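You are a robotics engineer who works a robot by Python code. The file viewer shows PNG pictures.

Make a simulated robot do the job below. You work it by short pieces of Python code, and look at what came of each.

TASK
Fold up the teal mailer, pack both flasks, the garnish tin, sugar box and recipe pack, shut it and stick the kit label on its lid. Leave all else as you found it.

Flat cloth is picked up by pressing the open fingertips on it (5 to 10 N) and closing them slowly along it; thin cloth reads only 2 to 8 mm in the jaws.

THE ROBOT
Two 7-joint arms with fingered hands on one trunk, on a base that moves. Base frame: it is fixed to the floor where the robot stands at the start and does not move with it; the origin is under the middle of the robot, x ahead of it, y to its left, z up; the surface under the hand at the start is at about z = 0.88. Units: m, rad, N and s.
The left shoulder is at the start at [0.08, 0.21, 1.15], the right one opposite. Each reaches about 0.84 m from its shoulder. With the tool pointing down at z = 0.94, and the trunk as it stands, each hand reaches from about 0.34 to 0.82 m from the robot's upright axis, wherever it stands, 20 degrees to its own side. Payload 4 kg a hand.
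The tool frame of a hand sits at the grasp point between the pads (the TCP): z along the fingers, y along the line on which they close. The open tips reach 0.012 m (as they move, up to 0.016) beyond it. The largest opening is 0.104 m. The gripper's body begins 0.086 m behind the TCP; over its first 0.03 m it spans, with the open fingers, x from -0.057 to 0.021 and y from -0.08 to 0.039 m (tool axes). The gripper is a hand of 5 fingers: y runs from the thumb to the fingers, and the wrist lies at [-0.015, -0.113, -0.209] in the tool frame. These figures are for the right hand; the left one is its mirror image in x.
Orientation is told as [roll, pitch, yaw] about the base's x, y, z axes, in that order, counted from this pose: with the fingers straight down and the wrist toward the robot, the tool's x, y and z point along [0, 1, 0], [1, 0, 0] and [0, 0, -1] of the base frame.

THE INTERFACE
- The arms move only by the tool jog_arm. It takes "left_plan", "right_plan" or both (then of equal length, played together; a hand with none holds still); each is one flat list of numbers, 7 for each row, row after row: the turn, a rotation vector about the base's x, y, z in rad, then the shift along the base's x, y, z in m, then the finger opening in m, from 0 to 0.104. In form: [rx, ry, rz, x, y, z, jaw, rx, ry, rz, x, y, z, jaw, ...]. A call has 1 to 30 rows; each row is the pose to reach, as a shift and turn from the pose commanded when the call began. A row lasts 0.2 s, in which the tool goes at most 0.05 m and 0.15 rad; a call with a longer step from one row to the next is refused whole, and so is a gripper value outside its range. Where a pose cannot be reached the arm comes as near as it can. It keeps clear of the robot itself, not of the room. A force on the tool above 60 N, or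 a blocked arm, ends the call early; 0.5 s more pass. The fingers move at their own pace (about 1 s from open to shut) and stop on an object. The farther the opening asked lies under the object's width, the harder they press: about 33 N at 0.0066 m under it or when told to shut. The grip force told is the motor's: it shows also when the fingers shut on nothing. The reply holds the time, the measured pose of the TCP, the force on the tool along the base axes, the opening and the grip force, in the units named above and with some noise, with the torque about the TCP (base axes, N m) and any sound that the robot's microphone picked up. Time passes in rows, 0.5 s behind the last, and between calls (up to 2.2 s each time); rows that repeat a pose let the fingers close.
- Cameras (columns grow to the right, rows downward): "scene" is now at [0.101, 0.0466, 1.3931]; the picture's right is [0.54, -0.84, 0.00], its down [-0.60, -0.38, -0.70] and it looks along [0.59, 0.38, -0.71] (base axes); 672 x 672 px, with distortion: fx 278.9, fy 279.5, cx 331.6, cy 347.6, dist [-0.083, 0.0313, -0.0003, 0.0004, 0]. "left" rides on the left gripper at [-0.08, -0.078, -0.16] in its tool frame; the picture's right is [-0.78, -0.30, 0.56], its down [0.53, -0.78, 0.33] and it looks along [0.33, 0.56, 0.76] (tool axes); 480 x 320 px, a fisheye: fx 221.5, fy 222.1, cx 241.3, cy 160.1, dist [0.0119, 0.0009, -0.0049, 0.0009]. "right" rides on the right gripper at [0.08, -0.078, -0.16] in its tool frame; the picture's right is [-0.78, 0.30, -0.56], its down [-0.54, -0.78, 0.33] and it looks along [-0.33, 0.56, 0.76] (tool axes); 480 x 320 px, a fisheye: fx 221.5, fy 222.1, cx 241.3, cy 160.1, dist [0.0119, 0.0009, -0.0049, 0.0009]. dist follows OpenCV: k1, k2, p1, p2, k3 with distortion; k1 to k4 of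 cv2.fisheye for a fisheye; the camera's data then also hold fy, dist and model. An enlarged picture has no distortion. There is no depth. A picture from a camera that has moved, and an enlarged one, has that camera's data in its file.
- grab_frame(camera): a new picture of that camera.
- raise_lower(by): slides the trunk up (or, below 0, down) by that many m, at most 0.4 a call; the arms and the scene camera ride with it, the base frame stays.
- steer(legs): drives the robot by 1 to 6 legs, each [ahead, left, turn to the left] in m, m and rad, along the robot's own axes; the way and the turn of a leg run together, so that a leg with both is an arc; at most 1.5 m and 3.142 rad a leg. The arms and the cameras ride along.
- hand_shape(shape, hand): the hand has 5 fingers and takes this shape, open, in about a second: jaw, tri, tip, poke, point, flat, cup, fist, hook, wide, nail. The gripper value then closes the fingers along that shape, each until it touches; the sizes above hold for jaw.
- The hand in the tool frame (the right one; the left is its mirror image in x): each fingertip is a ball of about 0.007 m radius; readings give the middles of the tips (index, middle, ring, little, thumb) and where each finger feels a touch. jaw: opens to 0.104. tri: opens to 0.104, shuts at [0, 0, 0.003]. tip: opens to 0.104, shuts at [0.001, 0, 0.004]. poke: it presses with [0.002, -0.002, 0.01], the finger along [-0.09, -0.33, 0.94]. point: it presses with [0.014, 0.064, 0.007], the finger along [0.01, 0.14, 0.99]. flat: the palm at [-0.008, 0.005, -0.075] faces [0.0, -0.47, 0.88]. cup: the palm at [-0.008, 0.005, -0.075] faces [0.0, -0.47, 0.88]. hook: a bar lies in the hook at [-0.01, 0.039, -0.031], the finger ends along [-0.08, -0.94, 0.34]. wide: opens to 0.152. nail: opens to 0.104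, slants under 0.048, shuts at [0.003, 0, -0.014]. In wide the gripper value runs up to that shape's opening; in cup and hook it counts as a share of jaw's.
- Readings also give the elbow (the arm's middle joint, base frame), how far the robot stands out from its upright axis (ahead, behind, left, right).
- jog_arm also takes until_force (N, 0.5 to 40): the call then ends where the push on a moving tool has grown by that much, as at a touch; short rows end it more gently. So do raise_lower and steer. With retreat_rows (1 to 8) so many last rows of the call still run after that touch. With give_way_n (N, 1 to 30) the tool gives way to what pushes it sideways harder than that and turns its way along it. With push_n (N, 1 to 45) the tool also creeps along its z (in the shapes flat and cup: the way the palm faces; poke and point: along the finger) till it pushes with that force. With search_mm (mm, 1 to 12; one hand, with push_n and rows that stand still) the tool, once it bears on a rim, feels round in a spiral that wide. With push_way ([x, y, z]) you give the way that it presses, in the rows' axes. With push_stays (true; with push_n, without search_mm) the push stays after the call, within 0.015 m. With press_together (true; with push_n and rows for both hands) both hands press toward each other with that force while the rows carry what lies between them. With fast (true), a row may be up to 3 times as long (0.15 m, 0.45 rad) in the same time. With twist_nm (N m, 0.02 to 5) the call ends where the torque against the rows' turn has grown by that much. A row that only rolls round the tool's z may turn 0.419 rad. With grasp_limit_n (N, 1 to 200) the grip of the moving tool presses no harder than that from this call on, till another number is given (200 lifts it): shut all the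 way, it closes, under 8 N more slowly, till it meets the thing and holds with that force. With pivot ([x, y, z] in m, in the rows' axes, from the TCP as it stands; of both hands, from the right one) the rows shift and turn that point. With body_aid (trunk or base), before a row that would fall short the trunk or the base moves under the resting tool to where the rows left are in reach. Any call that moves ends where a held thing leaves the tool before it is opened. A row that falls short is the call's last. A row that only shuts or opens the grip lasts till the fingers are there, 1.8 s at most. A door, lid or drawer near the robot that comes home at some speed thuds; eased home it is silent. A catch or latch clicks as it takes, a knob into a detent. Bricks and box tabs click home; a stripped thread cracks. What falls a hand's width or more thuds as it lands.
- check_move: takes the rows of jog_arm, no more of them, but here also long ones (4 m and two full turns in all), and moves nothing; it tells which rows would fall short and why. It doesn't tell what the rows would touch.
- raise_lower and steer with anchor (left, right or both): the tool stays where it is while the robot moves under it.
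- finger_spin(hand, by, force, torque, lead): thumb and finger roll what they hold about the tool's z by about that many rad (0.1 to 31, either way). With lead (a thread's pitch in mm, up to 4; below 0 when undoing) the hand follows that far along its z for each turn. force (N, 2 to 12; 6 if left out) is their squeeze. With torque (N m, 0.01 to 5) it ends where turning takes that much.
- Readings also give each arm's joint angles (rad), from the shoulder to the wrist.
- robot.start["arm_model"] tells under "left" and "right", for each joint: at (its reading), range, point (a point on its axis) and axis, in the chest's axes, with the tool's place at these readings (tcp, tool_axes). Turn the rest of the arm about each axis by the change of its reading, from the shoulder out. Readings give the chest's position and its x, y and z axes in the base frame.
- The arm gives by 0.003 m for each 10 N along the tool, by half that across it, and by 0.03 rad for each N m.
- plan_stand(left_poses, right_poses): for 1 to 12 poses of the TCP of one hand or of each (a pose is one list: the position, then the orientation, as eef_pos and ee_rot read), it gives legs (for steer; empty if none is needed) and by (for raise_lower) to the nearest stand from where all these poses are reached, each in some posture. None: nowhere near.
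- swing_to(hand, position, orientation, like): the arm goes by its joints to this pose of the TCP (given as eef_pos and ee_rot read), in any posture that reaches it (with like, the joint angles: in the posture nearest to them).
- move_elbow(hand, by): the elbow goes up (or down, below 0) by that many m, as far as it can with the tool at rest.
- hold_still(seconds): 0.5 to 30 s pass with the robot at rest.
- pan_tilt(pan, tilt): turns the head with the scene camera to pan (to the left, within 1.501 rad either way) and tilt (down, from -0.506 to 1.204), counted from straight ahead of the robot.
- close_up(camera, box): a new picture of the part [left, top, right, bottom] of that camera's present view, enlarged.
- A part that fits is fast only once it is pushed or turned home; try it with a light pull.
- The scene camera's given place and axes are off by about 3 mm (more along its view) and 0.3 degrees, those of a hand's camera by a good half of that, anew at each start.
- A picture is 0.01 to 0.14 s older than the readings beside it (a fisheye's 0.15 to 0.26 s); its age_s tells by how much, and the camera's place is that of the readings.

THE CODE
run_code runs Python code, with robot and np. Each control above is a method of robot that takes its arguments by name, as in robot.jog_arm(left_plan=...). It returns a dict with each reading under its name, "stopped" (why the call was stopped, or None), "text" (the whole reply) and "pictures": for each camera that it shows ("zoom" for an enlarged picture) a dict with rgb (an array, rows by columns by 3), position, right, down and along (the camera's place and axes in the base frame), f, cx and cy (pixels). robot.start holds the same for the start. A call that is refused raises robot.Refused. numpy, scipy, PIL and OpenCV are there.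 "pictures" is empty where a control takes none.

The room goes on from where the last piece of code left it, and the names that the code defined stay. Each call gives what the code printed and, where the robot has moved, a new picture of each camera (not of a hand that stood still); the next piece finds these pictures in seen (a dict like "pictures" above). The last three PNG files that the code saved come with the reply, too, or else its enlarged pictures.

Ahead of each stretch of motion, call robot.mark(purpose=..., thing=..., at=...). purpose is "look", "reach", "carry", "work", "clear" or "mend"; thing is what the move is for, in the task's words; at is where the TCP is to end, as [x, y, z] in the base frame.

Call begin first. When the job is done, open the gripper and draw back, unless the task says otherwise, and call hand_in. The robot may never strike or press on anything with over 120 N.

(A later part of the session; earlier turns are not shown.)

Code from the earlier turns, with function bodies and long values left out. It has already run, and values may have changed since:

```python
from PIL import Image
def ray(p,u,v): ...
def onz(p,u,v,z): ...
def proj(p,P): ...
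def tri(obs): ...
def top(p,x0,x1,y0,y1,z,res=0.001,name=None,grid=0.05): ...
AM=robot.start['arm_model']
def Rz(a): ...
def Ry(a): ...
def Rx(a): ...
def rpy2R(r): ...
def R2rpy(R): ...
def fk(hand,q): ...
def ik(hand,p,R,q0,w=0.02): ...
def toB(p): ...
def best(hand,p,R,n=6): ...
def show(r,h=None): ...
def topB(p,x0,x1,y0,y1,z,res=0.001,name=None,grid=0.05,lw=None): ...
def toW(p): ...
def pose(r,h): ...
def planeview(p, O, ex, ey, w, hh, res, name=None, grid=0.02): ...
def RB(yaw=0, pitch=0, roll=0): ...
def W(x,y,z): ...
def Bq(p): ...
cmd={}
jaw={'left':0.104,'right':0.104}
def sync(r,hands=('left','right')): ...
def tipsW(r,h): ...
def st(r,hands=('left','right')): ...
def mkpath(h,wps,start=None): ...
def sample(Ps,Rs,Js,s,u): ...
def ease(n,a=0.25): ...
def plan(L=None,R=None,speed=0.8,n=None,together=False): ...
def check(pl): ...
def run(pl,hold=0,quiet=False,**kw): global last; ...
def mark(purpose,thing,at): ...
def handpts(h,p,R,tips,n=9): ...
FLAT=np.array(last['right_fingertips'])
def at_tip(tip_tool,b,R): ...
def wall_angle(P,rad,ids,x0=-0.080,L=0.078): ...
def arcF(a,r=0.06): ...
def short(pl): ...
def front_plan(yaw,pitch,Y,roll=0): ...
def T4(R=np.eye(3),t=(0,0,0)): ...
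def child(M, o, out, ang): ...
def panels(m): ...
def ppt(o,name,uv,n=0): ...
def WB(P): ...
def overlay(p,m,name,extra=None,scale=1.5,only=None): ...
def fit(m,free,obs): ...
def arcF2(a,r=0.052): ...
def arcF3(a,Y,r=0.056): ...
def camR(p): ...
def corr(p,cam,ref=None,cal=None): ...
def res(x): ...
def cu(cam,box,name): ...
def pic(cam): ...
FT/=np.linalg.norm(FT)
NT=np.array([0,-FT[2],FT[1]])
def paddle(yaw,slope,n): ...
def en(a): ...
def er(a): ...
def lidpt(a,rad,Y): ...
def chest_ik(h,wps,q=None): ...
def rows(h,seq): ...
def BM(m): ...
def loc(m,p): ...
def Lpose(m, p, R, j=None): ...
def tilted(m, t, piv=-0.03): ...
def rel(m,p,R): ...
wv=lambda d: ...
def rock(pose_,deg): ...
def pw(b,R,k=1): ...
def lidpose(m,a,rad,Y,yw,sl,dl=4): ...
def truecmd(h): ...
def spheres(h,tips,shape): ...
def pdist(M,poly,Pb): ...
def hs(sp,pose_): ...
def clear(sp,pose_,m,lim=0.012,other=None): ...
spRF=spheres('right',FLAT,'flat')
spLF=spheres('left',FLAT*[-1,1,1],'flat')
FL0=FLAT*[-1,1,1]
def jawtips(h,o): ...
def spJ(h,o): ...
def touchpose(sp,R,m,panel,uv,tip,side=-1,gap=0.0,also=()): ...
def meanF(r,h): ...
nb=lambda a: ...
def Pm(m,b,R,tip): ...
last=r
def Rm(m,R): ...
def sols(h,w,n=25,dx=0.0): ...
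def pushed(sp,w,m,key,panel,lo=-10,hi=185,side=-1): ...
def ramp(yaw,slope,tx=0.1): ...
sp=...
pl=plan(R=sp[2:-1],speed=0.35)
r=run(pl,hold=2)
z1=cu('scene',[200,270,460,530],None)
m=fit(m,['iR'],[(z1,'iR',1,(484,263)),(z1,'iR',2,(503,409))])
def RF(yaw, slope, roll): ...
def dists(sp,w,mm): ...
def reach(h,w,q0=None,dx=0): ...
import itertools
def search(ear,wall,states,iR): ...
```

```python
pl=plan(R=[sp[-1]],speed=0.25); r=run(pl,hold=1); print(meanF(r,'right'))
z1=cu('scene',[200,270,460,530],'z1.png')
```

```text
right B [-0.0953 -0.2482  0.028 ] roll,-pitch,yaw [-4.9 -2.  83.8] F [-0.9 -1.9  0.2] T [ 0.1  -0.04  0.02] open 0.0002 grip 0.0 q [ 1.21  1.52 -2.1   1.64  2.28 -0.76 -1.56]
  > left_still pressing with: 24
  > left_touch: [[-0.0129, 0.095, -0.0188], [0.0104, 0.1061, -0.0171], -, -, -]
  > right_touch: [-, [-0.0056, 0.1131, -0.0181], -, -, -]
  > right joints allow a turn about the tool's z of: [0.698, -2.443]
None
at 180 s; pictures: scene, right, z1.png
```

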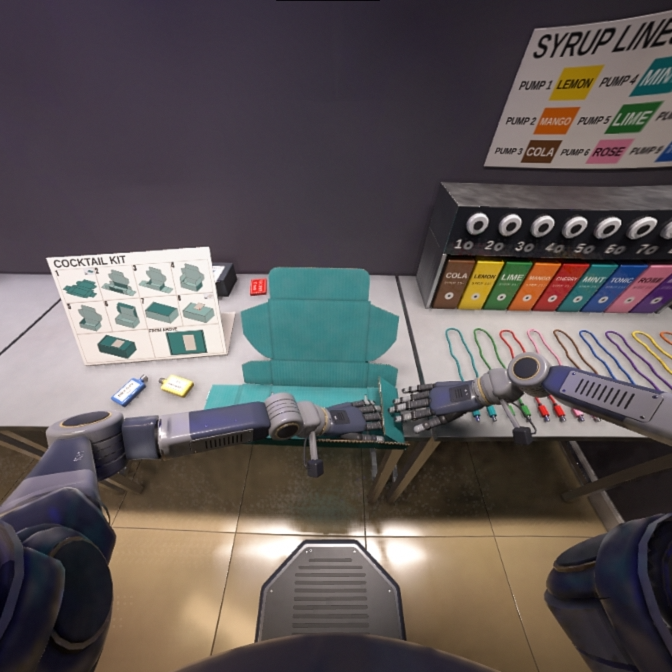

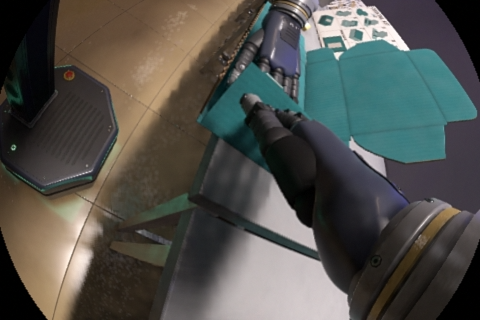

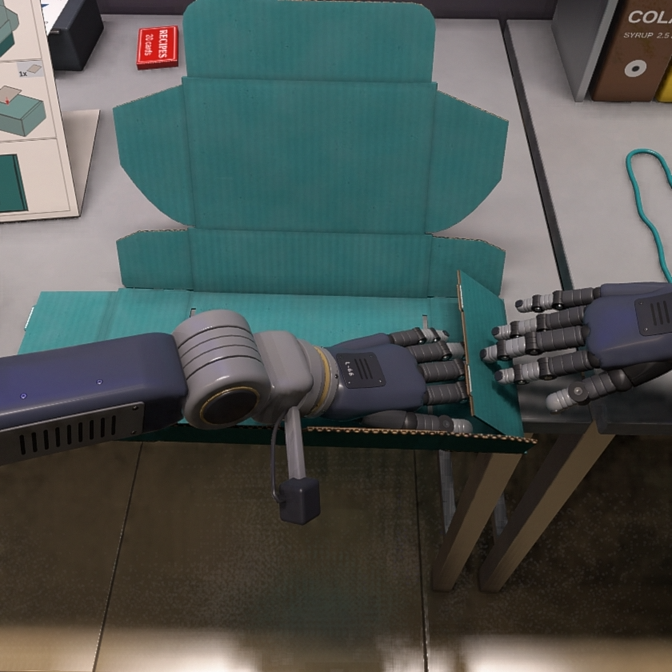

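```python
m=fit(dict(m,iR=139),['iR'],[(z1,'iR',1,(459,271)),(z1,'iR',2,(473,415))])
def toloc(m,P): return (np.linalg.inv(BM(m))@np.c_[np.atleast_2d(Bq(P)),np.ones(len(np.atleast_2d(P)))].T).T[:,:3]
print('L tips',toloc(m,tipsW(last,'left')).round(3))
truecmd('left')
mm=dict(m,iR=70)
RFe=RF(88,75,-25)
fe=[Pm(m,p,RFe,FLAT[1]) for p in [(-0.128,-0.172,0.024),(-0.10,-0.172,0.024),(-0.075,-0.168,0.024),(-0.058,-0.158,0.028),(-0.040,-0.142,0.032),(-0.030,-0.12,0.034),(-0.027,-0.10,0.036),(-0.030,-0.088,0.036)]]
for w,f_ in zip(fe,(77,80,92,90,85,80,75,72)):
    s,a=pushed(spRF,w,dict(mm,f=f_),'eFR','eFR'); print(f_,s,'|',clear(spRF,w,dict(mm,f=f_,eFR=a+1),0.02), reach('right',w)[0])
wpR=[sp[-3],sp[-5],Pm(m,(-0.05,-0.268,0.085),RF(86,25,-5),FLAT[1]),Pm(m,(-0.115,-0.235,0.075),RF(88,58,-18),FLAT[1]),Pm(m,(-0.132,-0.185,0.045),RF(88,72,-24),FLAT[1]),fe[0]]
pl=plan(R=wpR,speed=0.6); print(short(pl))
for w in pl['right']: print(toloc(m,w[0]+w[1]@FLAT[1]).round(3),pushed(spRF,w,m,'iR','iR')[0],'|',clear(spRF,w,mm,0.015))
```

```text
{'iR': 137.1467} res [0.  0.8 1.  2.1]
L tips [[-0.029 -0.182  0.006]
 [-0.004 -0.186  0.004]
 [ 0.014 -0.169  0.006]
 [ 0.026 -0.139  0.013]
 [-0.07  -0.151  0.019]]
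left commanded [-0.1104 -0.0551 -0.0492] was [-0.1088 -0.0601 -0.0352]
77 24 lit(0.047,-0.071) | eFR:lit 0 True
80 47 litT(0.054,-0.055) | eFR:litT 0 True
92 58 litT(0.060,-0.062) | eFR:litT 0 sR:midT 17 True
90 73 litT(0.071,-0.064) | eFR:litT 0 True
85 86 ringT(0.066,-0.036) | eFR:ringT 1 True
80 105 midT(0.056,-0.025) | eFR:midT 0 True
75 121 midT(0.066,-0.021) | eFR:midT 1 True
72 132 idxT(0.049,-0.033) | eFR:idxT 0 True
19 rows: every row is in reach
[[-0.011 -0.188  0.053]] 127 midT(0.050,-0.011) | iR:thT -6
[[-0.013 -0.205  0.057]] 109 midT(0.050,-0.013) | iR:litT -7
[[-0.017 -0.226  0.055]] 86 midT(0.051,-0.017) | iR:mid -7
[[-0.022 -0.249  0.042]] 58 midT(0.052,-0.022) | iR:midT 11
[[-0.034 -0.261  0.057]] 56 midT(0.071,-0.034) | 
[[-0.047 -0.268  0.08 ]] - | 
[[-0.056 -0.264  0.087]] - | 
[[-0.064 -0.259  0.089]] - | 
[[-0.073 -0.255  0.09 ]] - | iR:midT 13
[[-0.082 -0.25   0.09 ]] - | iR:midT 12
[[-0.091 -0.246  0.089]] - | iR:midT 14
[[-0.1   -0.241  0.085]] - | iR:ringT 12
[[-0.109 -0.238  0.08 ]] - | iR:ringT 11
[[-0.118 -0.233  0.072]] - | 
[[-0.127 -0.219  0.064]] - | 
[[-0.132 -0.2    0.054]] - | eFR:ringT 7
[[-0.132 -0.186  0.046]] - | eFR:ring 6
[[-0.13  -0.178  0.035]] - | eFR:litT 2
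[[-0.128 -0.172  0.024]] - | eFR:ring 0
at 180 s; pictures: scene
```

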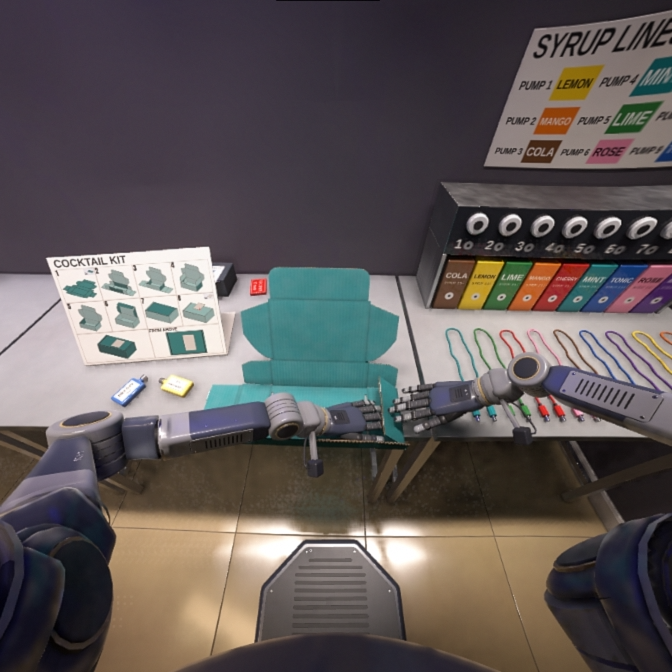

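```python
def earpath(ear,wall,mm,states,spx=None,tip=None,h='right',verbose=True):
    spx=spRF if spx is None else spx; tip=FLAT[1] if tip is None else tip
    sg=np.sign(panels(m)[ear][1][3][1]); out=[]
    for wa,e,u,v,R,gap in states:
        m2=dict(mm,**{wall:wa,ear:e}); w=touchpose(spx,R,m2,ear,(u,sg*v),tip,gap=gap); out.append(w)
        if verbose: print(wa,e,toloc(m,w[0]+w[1]@tip).round(3),touchpose.info,'|',clear(spx,w,m2,0.022),reach(h,w)[0])
    return out
fe=earpath('eFR','f',mm,[(77,0,0.055,0.02,RF(75,75,-55),0.012),(77,0,0.055,0.02,RF(75,75,-55),0),(92,25,0.058,0.022,RF(78,75,-45),0),(88,55,0.058,0.028,RF(85,75,-30),0),(80,85,0.056,0.032,RF(92,75,-15),0),(76,112,0.055,0.035,RF(98,75,-5),0),(74,135,0.055,0.035,RF(102,75,3),0)])
mm2=dict(mm,eFR=72)
be=earpath('eBR','b',mm2,[(68,0,0.058,0.02,RF(95,72,45),0.012),(68,0,0.058,0.02,RF(95,72,45),0),(92,25,0.06,0.022,RF(92,73,40),0),(84,55,0.056,0.028,RF(85,75,28),0),(74,85,0.052,0.035,RF(75,75,15),0),(68,112,0.05,0.04,RF(68,75,5),0),(64,135,0.05,0.04,RF(62,75,0),0)])
```

```text
77 0 [[-0.151 -0.18   0.004]] lit on eFR at u=0.048 v=-0.075 (s=0.067) | eFR:lit 12 True
77 0 [[-0.14  -0.18   0.007]] lit on eFR at u=0.048 v=-0.075 (s=0.055) | eFR:lit -0 True
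92 25 [[-0.098 -0.198  0.023]] litT on eFR at u=0.064 v=-0.063 (s=0.046) | eFR:litT -0 sR:midT 20 iR:midT 21 True
88 55 [[-0.048 -0.178  0.029]] ringT on eFR at u=0.073 v=-0.038 (s=0.024) | eFR:ringT -0 iR:th 13 True
80 85 [[-0.033 -0.142  0.041]] ringT on eFR at u=0.078 v=-0.037 (s=0.012) | eFR:ringT -0 True
76 112 [[-0.036 -0.114  0.047]] midT on eFR at u=0.055 v=-0.035 (s=0.010) | eFR:midT -0 True
74 135 [[-0.041 -0.099  0.048]] idxT on eFR at u=0.038 v=-0.052 (s=0.017) | eFR:idxT -0 True
68 0 [[ 0.177 -0.183 -0.017]] th on eBR at u=0.061 v=0.075 (s=0.095) | eBR:th 12 TABLE:mid -7 True
68 0 [[ 0.165 -0.184 -0.013]] th on eBR at u=0.056 v=0.069 (s=0.083) | eBR:th -0 TABLE:mid -7 True
92 25 [[ 0.082 -0.192  0.022]] idxT on eBR at u=0.058 v=0.038 (s=0.029) | eBR:idxT -0 sR:midT 15 iR:ringT 14 TABLE:midT 18 True
84 55 [[ 0.055 -0.181  0.031]] idxT on eBR at u=0.068 v=0.040 (s=0.029) | eBR:idxT -0 iR:litT 11 True
74 85 [[ 0.043 -0.15   0.047]] idxT on eBR at u=0.074 v=0.042 (s=0.020) | eBR:idxT -0 True
68 112 [[ 0.05  -0.116  0.056]] midT on eBR at u=0.050 v=0.040 (s=0.010) | eBR:midT -0 wR:litT 21 True
64 135 [[ 0.06  -0.097  0.055]] midT on eBR at u=0.050 v=0.040 (s=0.010) | b:litT 21 eBR:midT -0 wR:litT 18 True
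at 180 s; pictures: none, as the robot has not moved
```

```python
def search2(ear,wall,mm,states,Y,S,Ro,spx=None,tip=None,h='right',RFx=None):
    spx=spRF if spx is None else spx; tip=FLAT[1] if tip is None else tip; RFx=RFx or RF
    res=[]; sg=np.sign(panels(m)[ear][1][3][1])
    for yaw,slope,roll in itertools.product(Y,S,Ro):
        R=RFx(yaw,slope,roll); cl=[];ws=[];us=[]
        for wa,e,u,v in states:
            m2=dict(mm,**{wall:wa,ear:e}); w=touchpose(spx,R,m2,ear,(u,sg*v),tip); d=dists(spx,w,m2)
            k=min((k for k in d if k!=ear),key=lambda k:d[k][0]); cl.append((d[k][0],k)); ws.append(w); us.append((d[ear][1],np.abs(d[ear][2]).round(3).tolist()))
        sc=max(u[1][1]/max(min(u[1][0],0.075),0.01) for u in us)+60*max(0,0.012-min(c[0] for c in cl))
        res.append((sc,yaw,slope,roll,cl,ws,us))
    res.sort(key=lambda t:t[0])
    for t in res[:8]: print(round(t[0],2),t[1:4],['%s %.0f'%(k,d*1000) for d,k in t[4]],[int(reach(h,w)[0]) for w in t[5]],t[6])
search2('eFR','f',mm,[(80,0,0.06,0.026),(92,25,0.06,0.024)],(0,20,40,55),(55,65,75),(-90,-70,-50,-30))
search2('eBR','b',mm2,[(76,0,0.06,0.026),(92,25,0.06,0.024)],(105,120,135,150),(50,60,70),(30,50,70,90))
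```

```text
0.51 (20, 65, -50) ['iR 17', 'iR 15'] [1, 1] [('ringT', [0.072, 0.037]), ('ringT', [0.077, 0.038])]
0.53 (20, 55, -50) ['iR 18', 'iR 13'] [1, 1] [('ringT', [0.073, 0.039]), ('ringT', [0.077, 0.039])]
0.55 (0, 65, -70) ['iR 25', 'sR 17'] [1, 1] [('ringT', [0.071, 0.039]), ('ringT', [0.075, 0.04])]
0.55 (40, 55, -50) ['iR 22', 'iR 15'] [1, 1] [('ringT', [0.069, 0.038]), ('ringT', [0.074, 0.039])]
0.56 (0, 65, -50) ['iR 16', 'iR 11'] [1, 1] [('ringT', [0.076, 0.038]), ('ringT', [0.078, 0.038])]
0.57 (0, 55, -50) ['iR 21', 'iR 11'] [1, 1] [('ringT', [0.076, 0.04]), ('midT', [0.06, 0.024])]
0.59 (0, 55, -70) ['sR 26', 'sR 15'] [1, 1] [('ringT', [0.071, 0.042]), ('ringT', [0.074, 0.042])]
0.61 (20, 55, -70) ['sR 28', 'sR 17'] [1, 1] [('ringT', [0.067, 0.041]), ('ringT', [0.071, 0.042])]
0.58 (150, 70, 50) ['iR 16', 'iR 16'] [1, 1] [('idxT', [0.066, 0.038]), ('idxT', [0.073, 0.041])]
0.59 (150, 60, 50) ['iR 17', 'iR 14'] [0, 1] [('idxT', [0.068, 0.04]), ('idxT', [0.073, 0.043])]
0.62 (135, 70, 50) ['iR 24', 'sR 17'] [1, 1] [('idxT', [0.061, 0.038]), ('idxT', [0.069, 0.041])]
0.62 (135, 60, 50) ['iR 19', 'sR 17'] [1, 1] [('idxT', [0.064, 0.04]), ('idxT', [0.07, 0.043])]
0.63 (150, 50, 50) ['iR 21', 'iR 12'] [0, 0] [('idxT', [0.069, 0.043]), ('idxT', [0.073, 0.045])]
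0.64 (135, 50, 50) ['iR 16', 'iR 13'] [0, 1] [('idxT', [0.066, 0.042]), ('idxT', [0.071, 0.045])]
0.66 (150, 70, 70) ['wR 22', 'sR 17'] [1, 1] [('idxT', [0.059, 0.039]), ('idxT', [0.066, 0.043])]
0.68 (120, 60, 50) ['iR 24', 'sR 17'] [1, 1] [('idxT', [0.059, 0.04]), ('idxT', [0.066, 0.043])]
at 180 s; pictures: none, as the robot has not moved
```

```python
fe=earpath('eFR','f',mm,[(77,0,0.055,0.024,RF(45,62,-45),0.014),(80,0,0.056,0.024,RF(45,62,-45),0),(92,25,0.056,0.024,RF(48,63,-45),0),(88,55,0.054,0.028,RF(62,68,-35),0),(80,85,0.052,0.032,RF(80,73,-18),0),(76,112,0.055,0.035,RF(94,75,-4),0),(74,135,0.057,0.035,RF(102,75,5),0)])
be=earpath('eBR','b',mm2,[(68,0,0.058,0.028,RF(122,60,48),0.012),(76,0,0.058,0.026,RF(122,61,48),0),(92,25,0.058,0.024,RF(120,62,47),0),(84,55,0.054,0.028,RF(104,68,35),0),(74,85,0.050,0.035,RF(84,73,18),0),(68,112,0.05,0.04,RF(70,75,5),0),(64,135,0.05,0.04,RF(62,75,0),0)])
dY=BM(m)[:3,:3]@np.array([0.003,0.150,0])
pL,RL=pose(last,'left'); RL=cmd['left'][1]
# unloaded flat hand: tips just on the board
def flat_on(m,R,xy,gap=0.0,sp_=None,tips=None):
    tips=FL0 if tips is None else tips
    p=at_tip(tips[1],loc(m,[xy[0],xy[1],0.02]),R); z=toloc(m,p+tips[:4]@R.T)[:,2].min()
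    return (p+np.array([0,0,0.007+gap-z]),R)
Lh=flat_on(m,RL,(0.0,-0.034),0.001)
print(toloc(m,Lh[0]+FL0@RL.T).round(3)); print(clear(spLF,Lh,dict(mm,eFR=135,eBR=135),0.03))
for w in (fe[-1],be[-1]): print(clear(spRF,w,mm,0.0,(spLF,Lh)))
wpR=[sp[-3],sp[-5],Pm(m,(-0.055,-0.275,0.085),RF(84,25,-8),FLAT[1]),Pm(m,(-0.125,-0.24,0.075),RF(65,50,-30),FLAT[1]),Pm(m,(-0.135,-0.19,0.045),RF(48,60,-43),FLAT[1]),fe[0]]
pl=plan(R=wpR,speed=0.6); print(short(pl))
for w in pl['right']: print(toloc(m,w[0]+w[1]@FLAT[1]).round(3),'|',clear(spRF,w,mm,0.015))
print(short(plan(R=wpR+fe[1:],speed=0.7)))
```

```text
77 0 [[-0.148 -0.18   0.009]] litT on eFR at u=0.074 v=-0.058 (s=0.063) | eFR:litT 14 True
80 0 [[-0.131 -0.181  0.015]] litT on eFR at u=0.075 v=-0.060 (s=0.047) | eFR:litT -0 True
92 25 [[-0.077 -0.186  0.024]] ringT on eFR at u=0.069 v=-0.038 (s=0.022) | eFR:ringT -0 sR:midT 17 iR:ring 21 True
88 55 [[-0.048 -0.171  0.029]] ringT on eFR at u=0.073 v=-0.039 (s=0.017) | eFR:ringT -0 True
80 85 [[-0.036 -0.14   0.04 ]] midT on eFR at u=0.052 v=-0.032 (s=0.010) | eFR:midT -0 True
76 112 [[-0.036 -0.115  0.047]] idxT on eFR at u=0.035 v=-0.051 (s=0.011) | eFR:idxT -0 True
74 135 [[-0.04  -0.098  0.048]] idxT on eFR at u=0.040 v=-0.052 (s=0.018) | eFR:idxT -0 True
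68 0 [[ 0.16  -0.184 -0.002]] thT on eBR at u=0.083 v=0.076 (s=0.074) | eBR:thT 12 TABLE:ringT -7 False
76 0 [[ 0.117 -0.183  0.018]] idxT on eBR at u=0.058 v=0.040 (s=0.031) | eBR:idxT -0 TABLE:ringT 13 True
92 25 [[ 0.079 -0.189  0.024]] idxT on eBR at u=0.065 v=0.043 (s=0.025) | eBR:idxT -0 sR:midT 17 iR:idx 20 TABLE:ringT 19 True
84 55 [[ 0.054 -0.177  0.031]] idxT on eBR at u=0.070 v=0.041 (s=0.024) | eBR:idxT -0 iR:lit 21 True
74 85 [[ 0.044 -0.147  0.047]] idxT on eBR at u=0.073 v=0.042 (s=0.017) | eBR:idxT -0 True
68 112 [[ 0.05  -0.116  0.056]] midT on eBR at u=0.050 v=0.040 (s=0.010) | eBR:midT -0 wR:litT 20 True
64 135 [[ 0.06  -0.097  0.055]] midT on eBR at u=0.050 v=0.040 (s=0.010) | b:litT 21 eBR:midT -0 wR:litT 18 True
[[-0.024 -0.033  0.015]
 [ 0.    -0.034  0.008]
 [ 0.016 -0.018  0.009]
 [ 0.03   0.011  0.021]
 [-0.074 -0.002  0.031]]
base:midT 1 f:thT 7 eFL:palm 30 TABLE:midT 4


18 rows: every row is in reach
[[-0.011 -0.188  0.053]] | iR:thT -6
[[-0.013 -0.205  0.057]] | iR:litT -7
[[-0.017 -0.227  0.055]] | iR:mid -7
[[-0.022 -0.25   0.042]] | iR:midT 11
[[-0.037 -0.266  0.06 ]] | 
[[-0.053 -0.275  0.083]] | 
[[-0.061 -0.27   0.087]] | 
[[-0.071 -0.264  0.088]] | 
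[[-0.083 -0.258  0.088]] | 
[[-0.095 -0.252  0.087]] | 
[[-0.107 -0.247  0.084]] | 
[[-0.119 -0.242  0.079]] | 
[[-0.128 -0.236  0.071]] | 
[[-0.131 -0.215  0.061]] | 
[[-0.133 -0.195  0.05 ]] | eFR:ringT 12
[[-0.138 -0.187  0.039]] | 
[[-0.144 -0.182  0.021]] | eFR:litT 10
[[-0.148 -0.18   0.009]] | eFR:litT 14
23 rows: every row is in reach
at 180 s; pictures: scene
```

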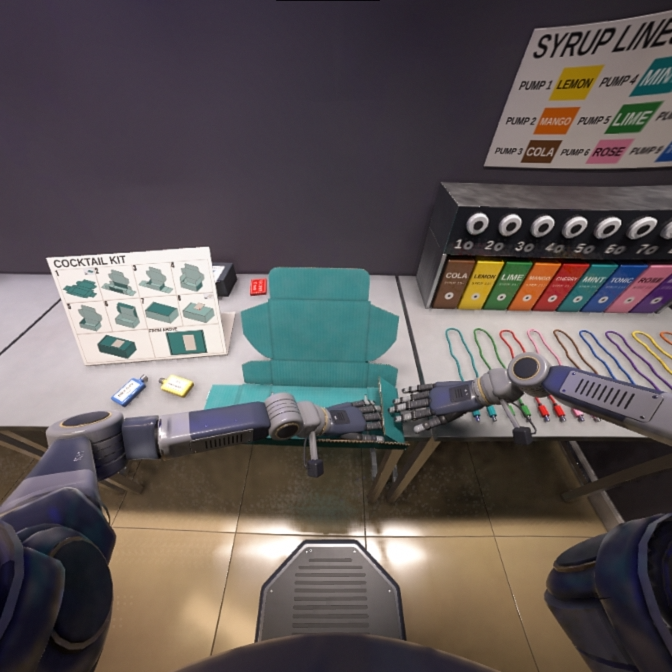

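```python
fe=earpath('eFR','f',mm,[(80,0,0.054,0.026,RF(40,57,-53),0),(92,25,0.056,0.024,RF(43,60,-50),0),(88,55,0.054,0.028,RF(60,67,-36),0),(80,85,0.052,0.032,RF(80,73,-18),0),(76,112,0.055,0.035,RF(94,75,-4),0),(74,135,0.057,0.035,RF(102,75,5),0)])
fe0=(fe[0][0]+wv([-0.018,0,0.0]),fe[0][1]); print(clear(spRF,fe0,mm,0.03))
wpR=[sp[-3],sp[-5],Pm(m,(-0.055,-0.275,0.085),RF(84,25,-8),FLAT[1]),Pm(m,(-0.125,-0.24,0.075),RF(62,47,-35),FLAT[1]),Pm(m,(-0.135,-0.19,0.045),RF(44,56,-50),FLAT[1]),fe0]
plR=plan(R=wpR,speed=0.55); N=len(plR['right'])
up=np.array([0,0,1.0]); Lup=flat_on(m,RL,(-0.002,-0.18),0.012)
plL=plan(L=[Lup,(Lup[0]*0.15+Lh[0]*0.85+up*0.012,RL),Lh],n=N-4)
# ease the lift-off
l0=(cmd['left'][0],RL,jaw['left'])
lift=[(l0[0]+(Lup[0]-l0[0])*s,RL,jaw['left']) for s in (0.2,0.4,0.6,0.8,1.0)]
sv=cmd['left']; cmd['left']=Lup; rest=plan(L=[(Lup[0]*0.2+(Lh[0]+up*0.011)*0.8+up*0.003,RL),Lh],n=N-9)['left']; cmd['left']=sv
pl={'right':plR['right'],'left':[l0]*4+lift+rest}; print(N,len(pl['left']),short(pl))
mark('reach','teal mailer',fe0[0])
r=run(pl)
r=run({'left':[(Lh[0],RL,jaw['left'])]*4},push_n=20,push_way=[0,0,-1],push_stays=True)
print(toloc(m,tipsW(r,'left')).round(3))
z1=cu('scene',[200,270,460,530],'z1.png'); overlay(z1,mm,'o1.png')
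```

```text
80 0 [[-0.127 -0.18   0.018]] litT on eFR at u=0.073 v=-0.066 (s=0.042) | eFR:litT -0 True
92 25 [[-0.076 -0.185  0.024]] ringT on eFR at u=0.069 v=-0.039 (s=0.021) | eFR:ringT -0 sR:midT 17 iR:ring 21 True
88 55 [[-0.048 -0.17   0.029]] ringT on eFR at u=0.073 v=-0.039 (s=0.017) | eFR:ringT -0 True
80 85 [[-0.036 -0.14   0.04 ]] midT on eFR at u=0.052 v=-0.032 (s=0.010) | eFR:midT -0 True
76 112 [[-0.036 -0.115  0.047]] idxT on eFR at u=0.035 v=-0.051 (s=0.011) | eFR:idxT -0 True
74 135 [[-0.04  -0.098  0.048]] idxT on eFR at u=0.040 v=-0.052 (s=0.018) | eFR:idxT -0 True
eFR:litT 15
19 19 19 rows: every row is in reach
right B [-0.2404 -0.2452  0.0496] roll,-pitch,yaw [-28.8  26.5  74. ] F [-0.1 -0.7  0.4] T [0.01 0.03 0.02] open 0.0002 grip 0.0 q [ 1.65  1.29 -2.44  2.49  0.31 -1.05 -0.36]
left B [-0.0996  0.0901 -0.0148] roll,-pitch,yaw [  0.3  -5.  -73.3] F [-0.  -0.3 -0.1] T [ 0.03 -0.   -0.01] open 0.0001 grip 0.2 q [ 1.03  1.15 -2.03  1.73  1.52 -0.58 -0.7 ]
  > left joints allow a turn about the tool's z of: [2.967, 0.0]
  > right joints allow a turn about the tool's z of: [0.175, -3.491]
!! short left [-0.0998  0.0904 -0.0152] [-0.0991  0.0891 -0.0294]
left B [-0.0991  0.0891 -0.0294] roll,-pitch,yaw [  0.6  -7.1 -73.2] F [-1.3  2.4 10.1] T [-1.   -0.45 -0.06] open 0.0001 grip 0.0 q [ 1.05  1.1  -2.05  1.69  1.56 -0.55 -0.79]
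  > left_mean force: [-1.1, 1.27, 5.61]
  > left_still pressing with: 20
  > left_touch: [[-0.0123, 0.0969, -0.0207], [0.0112, 0.1088, -0.019], [0.0318, 0.0987, -0.0194], -, -]
  > right_mean force: [-0.11, 0.09, -0.02]
  > left joints allow a turn about the tool's z of: [2.967, 0.0]
[[-0.024 -0.034  0.005]
 [ 0.001 -0.038  0.005]
 [ 0.018 -0.021  0.005]
 [ 0.031  0.009  0.013]
 [-0.065 -0.003  0.021]]
at 187 s; pictures: scene, right, left, z1.png, o1.png
```

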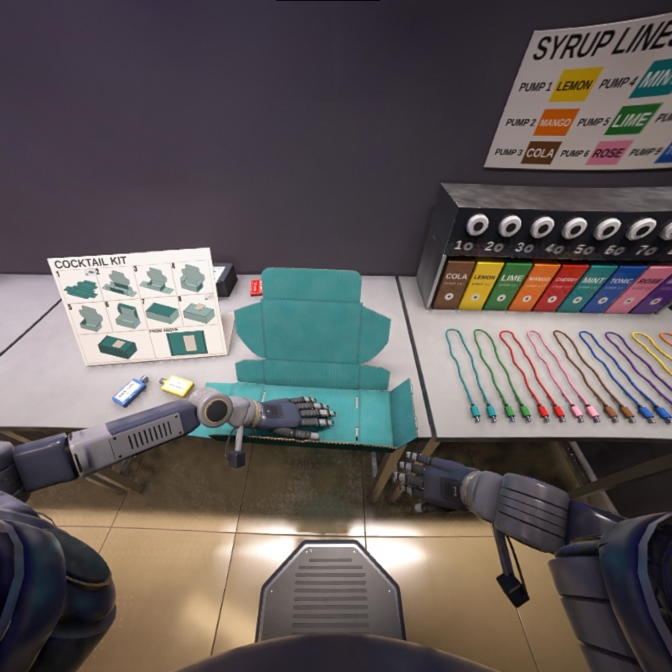

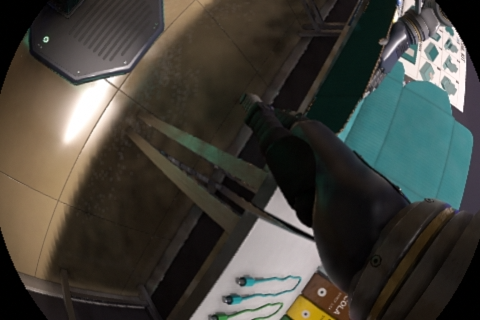

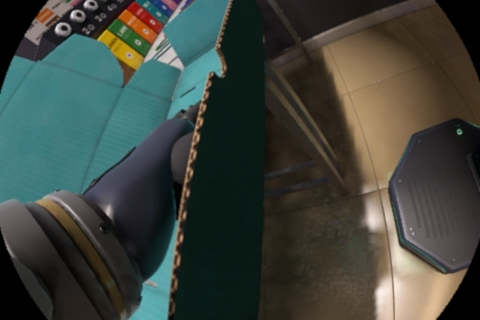

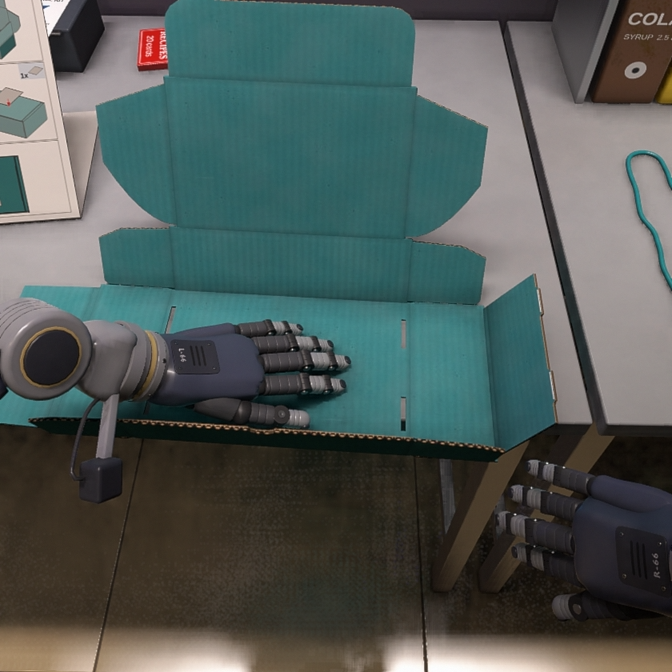

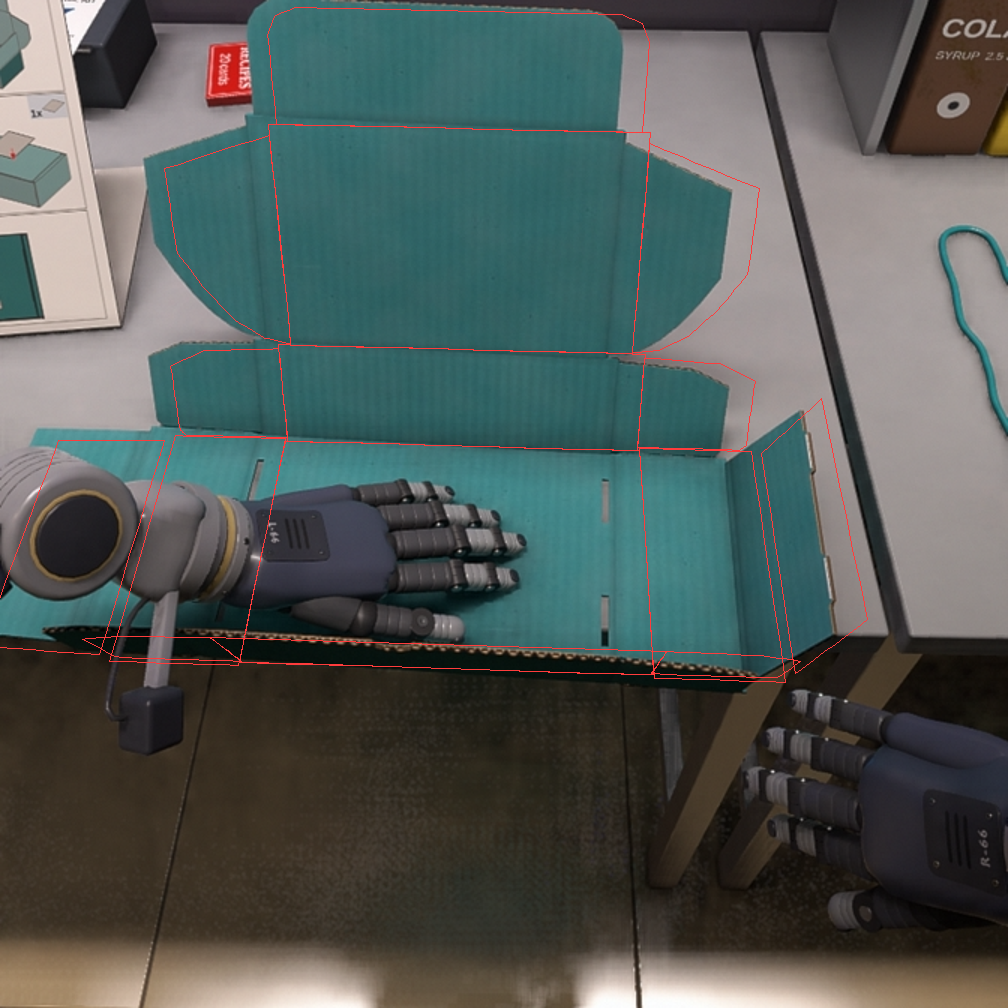

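```python
m=fit(dict(m,iR=62),['x','y','yaw','iR','b','f'],[(z1,'iR',1,(535,273)),(z1,'iR',2,(556,423)),(z1,'sR',2,(497,461)),(z1,'iL',2,(24,286)),(z1,'eBR',3,(485,256)),(z1,'eBL',3,(100,238)),(z1,'lid',1,(164,77)),(z1,'lid',2,(415,87)),(z1,'eFL',3,(30,421)),(z1,'eFR',3,(503,451))])
overlay(z1,m,'o1.png'); mm=dict(m)
print(toloc(m,tipsW(last,'left')).round(3))
fe=earpath('eFR','f',mm,[(80,0,0.054,0.026,RF(38,57,-53),0),(92,25,0.056,0.024,RF(41,60,-50),0),(88,55,0.054,0.028,RF(58,67,-36),0),(80,85,0.052,0.032,RF(78,73,-18),0),(76,112,0.055,0.035,RF(92,75,-4),0),(74,135,0.057,0.035,RF(100,75,5),0)])
Lp=pose(last,'left'); tl=np.array(last['left_fingertips']); spL=spheres('left',tl,'flat')
print(clear(spL,Lp,dict(m,eFR=135,eBR=135),0.03)); print(clear(spRF,fe[-1],m,0.0,(spL,Lp)))
pl=plan(R=fe[:3],speed=0.35); print(short(pl))
```

```text
{'x': -0.057, 'y': 0.0518, 'yaw': -4.0918, 'iR': 65.2965, 'b': 65.3598, 'f': 74.7247} res [-0.8  0.2  0.8 -0.6  0.2 -0.3  0.3 -0.2  0.4  1.3 -1.4 -0.8  0.6 -0.4  0.1  0.3 -2.2 -0.2  1.8 -0.4]
[[-0.023 -0.057  0.005]
 [ 0.003 -0.06   0.005]
 [ 0.019 -0.042  0.005]
 [ 0.031 -0.012  0.013]
 [-0.065 -0.027  0.021]]
80 0 [[-0.127 -0.179  0.018]] litT on eFR at u=0.073 v=-0.066 (s=0.042) | eFR:litT -0 True
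92 25 [[-0.076 -0.185  0.024]] ringT on eFR at u=0.069 v=-0.039 (s=0.021) | eFR:ringT -0 sR:midT 17 True
88 55 [[-0.048 -0.17   0.029]] ringT on eFR at u=0.073 v=-0.039 (s=0.017) | eFR:ringT -0 True
80 85 [[-0.036 -0.14   0.04 ]] midT on eFR at u=0.052 v=-0.032 (s=0.010) | eFR:midT -0 True
76 112 [[-0.036 -0.115  0.047]] idxT on eFR at u=0.035 v=-0.051 (s=0.011) | eFR:idxT -0 True
74 135 [[-0.04  -0.098  0.048]] idxT on eFR at u=0.040 v=-0.052 (s=0.018) | eFR:idxT -0 True
base:ringT -2 f:thenar 8 eFL:wrist 16 eFR:idxT 15 TABLE:ringT 1

10 rows: every row is in reach
at 187 s; pictures: scene, o1.png
```

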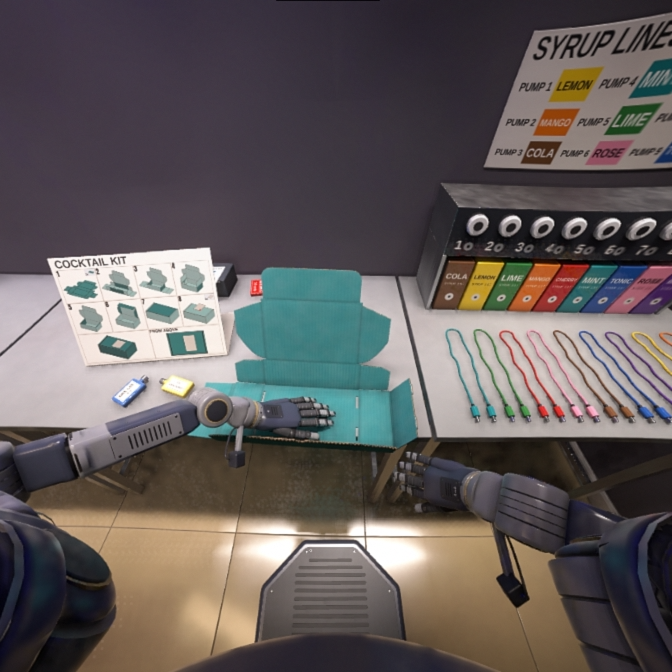

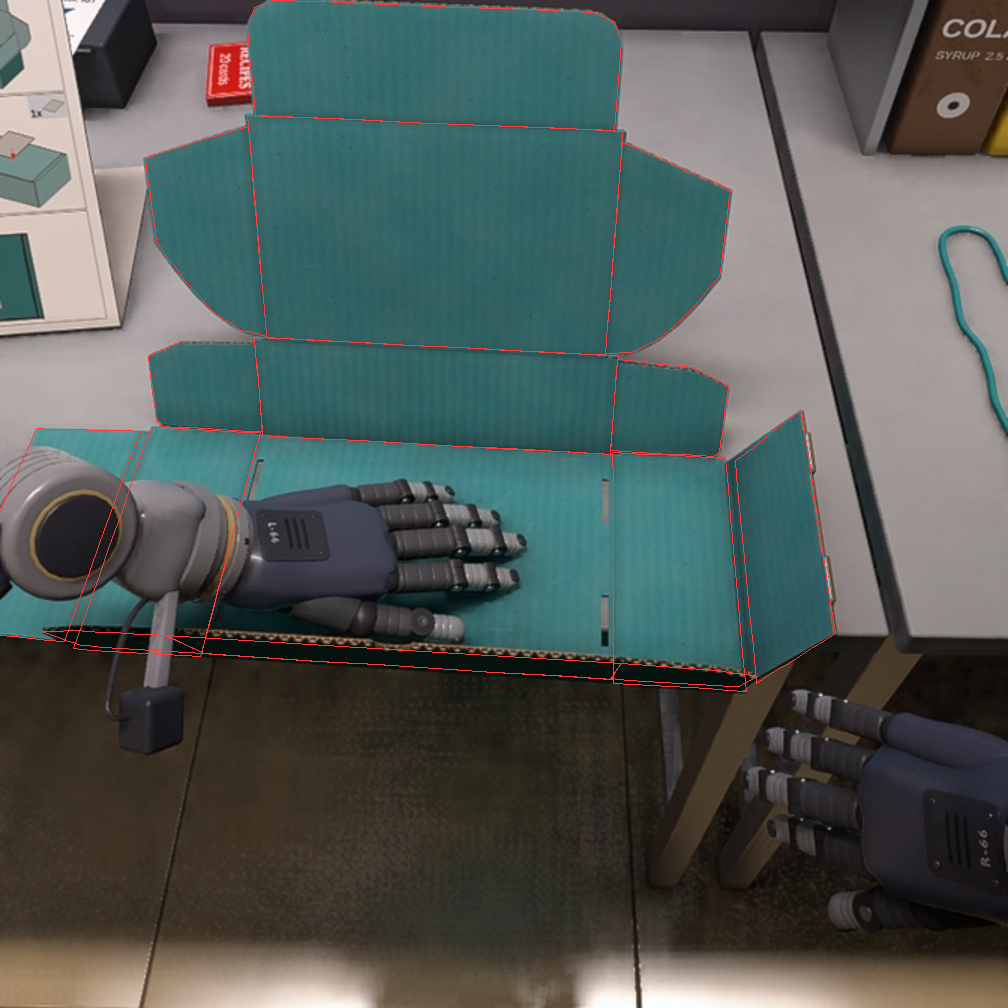

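```python
mark('work','teal mailer',fe[-1][0])
r=run(pl,hold=1); st(r,('left',))
z1=cu('scene',[200,270,460,530],'z1.png'); overlay(z1,dict(m,f=88,eFR=55),'o1.png')
```

```text
right B [-0.1346 -0.2122  0.0685] roll,-pitch,yaw [-15.8  31.1  83.5] F [-1.5  0.2  0.4] T [0.   0.   0.02] open 0.0002 grip 0.1 q [ 1.07  1.2  -1.76  2.1   1.   -1.41 -0.55]
  > left_still pressing with: 20
  > left_touch: [[-0.0117, 0.0953, -0.0194], [0.0098, 0.1058, -0.0161], [0.0327, 0.0959, -0.0176], -, -]
  > right_touch: [-, -, [-0.0365, 0.1062, -0.0268], -, -]
  > right joints allow a turn about the tool's z of: [4.189, -3.316]
left B [-0.0975  0.0844 -0.0303] roll,-pitch,yaw [  1.   -9.6 -73. ] F [-1.4  0.5 18.9] T [-1.83 -0.8  -0.04] open 0.0959 grip 0.1 q [ 1.08  1.06 -2.05  1.67  1.59 -0.53 -0.87]
  > left_still pressing with: 20
  > left_touch: [[-0.0117, 0.0953, -0.0194], [0.0098, 0.1058, -0.0161], [0.0327, 0.0959, -0.0176], -, -]
  > right_touch: [-, -, [-0.0365, 0.1062, -0.0268], -, -]
  > right joints allow a turn about the tool's z of: [4.189, -3.316]
at 190 s; pictures: scene, right, left, z1.png, o1.png
```

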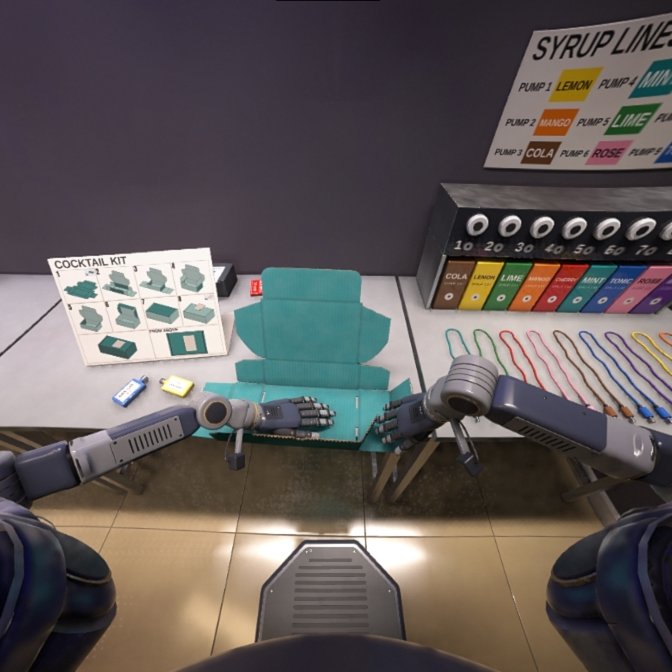

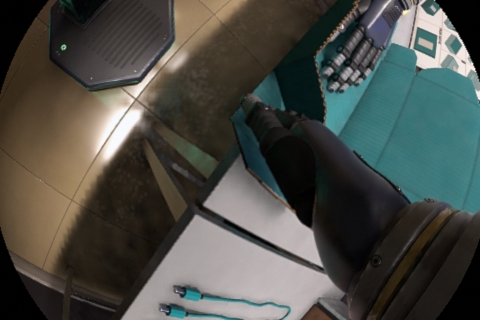

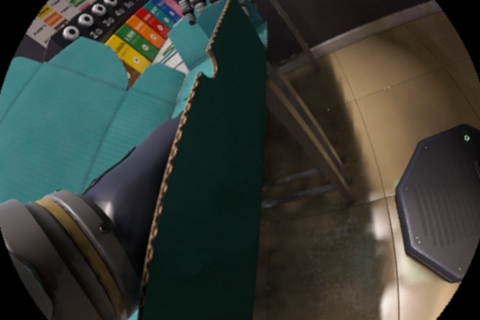

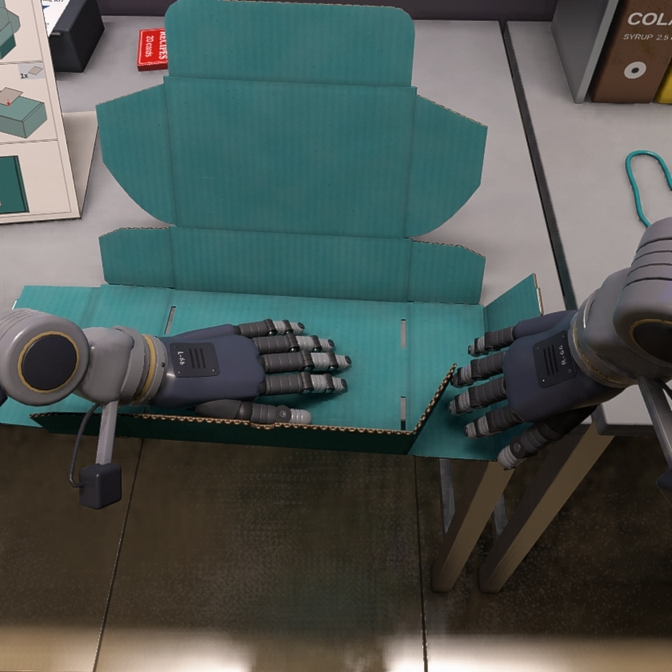

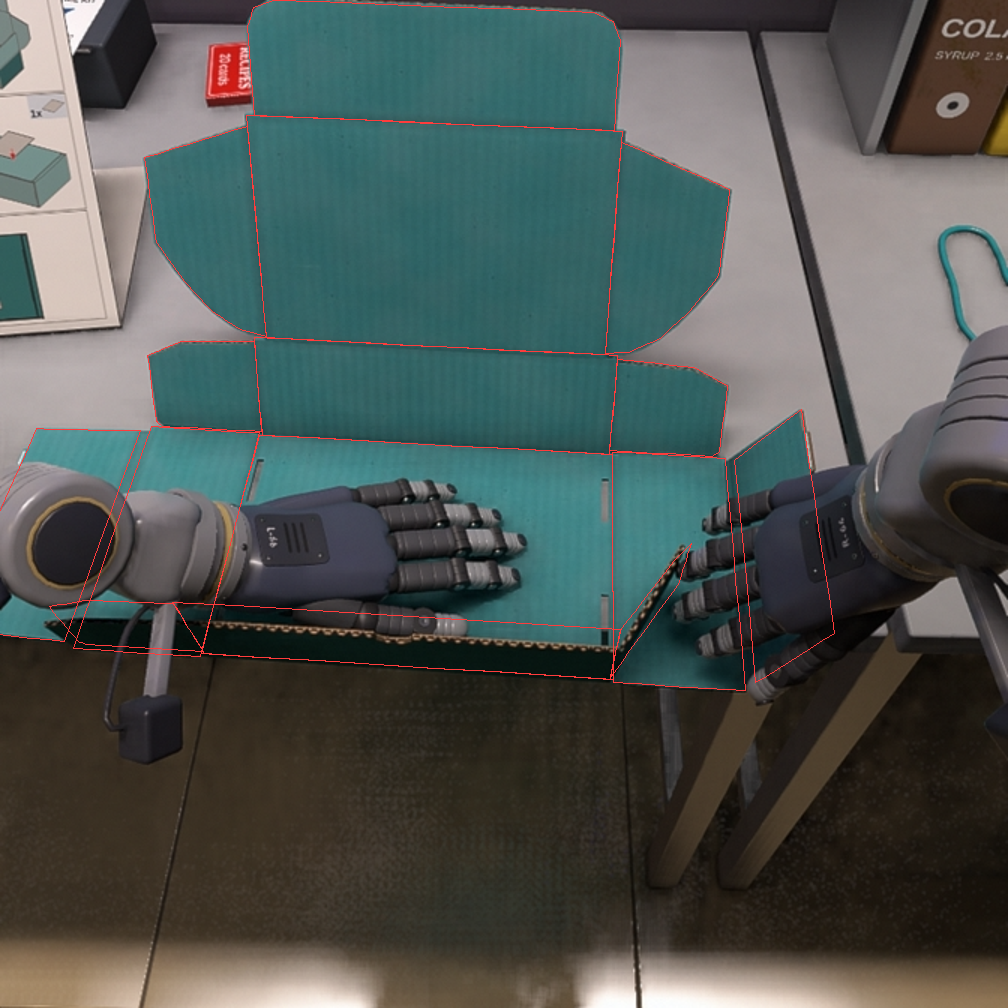

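```python
pl=plan(R=fe[3:],speed=0.35); print(short(pl))
r=run(pl,hold=1)
z1=cu('scene',[200,270,460,530],'z1.png'); overlay(z1,dict(m,f=74,eFR=135),'o1.png')
```

```text
7 rows: every row is in reach
right B [-0.1043 -0.1399  0.0972] roll,-pitch,yaw [ 1.6 35.9 95.9] F [ 0.2 -0.3  0.1] T [-0.04 -0.02 -0.01] open 0.0002 grip 0.0 q [ 0.57  1.28 -1.54  1.74  1.32 -1.65 -0.51]
  > left_still pressing with: 20
  > left_touch: [[-0.0122, 0.0938, -0.0176], [0.0114, 0.1062, -0.016], -, -, -]
  > right_touch: [[0.0157, 0.1018, -0.0213], -, -, -, -]
  > right joints allow a turn about the tool's z of: [3.142, -2.618]
at 193 s; pictures: scene, right, left, z1.png, o1.png
```

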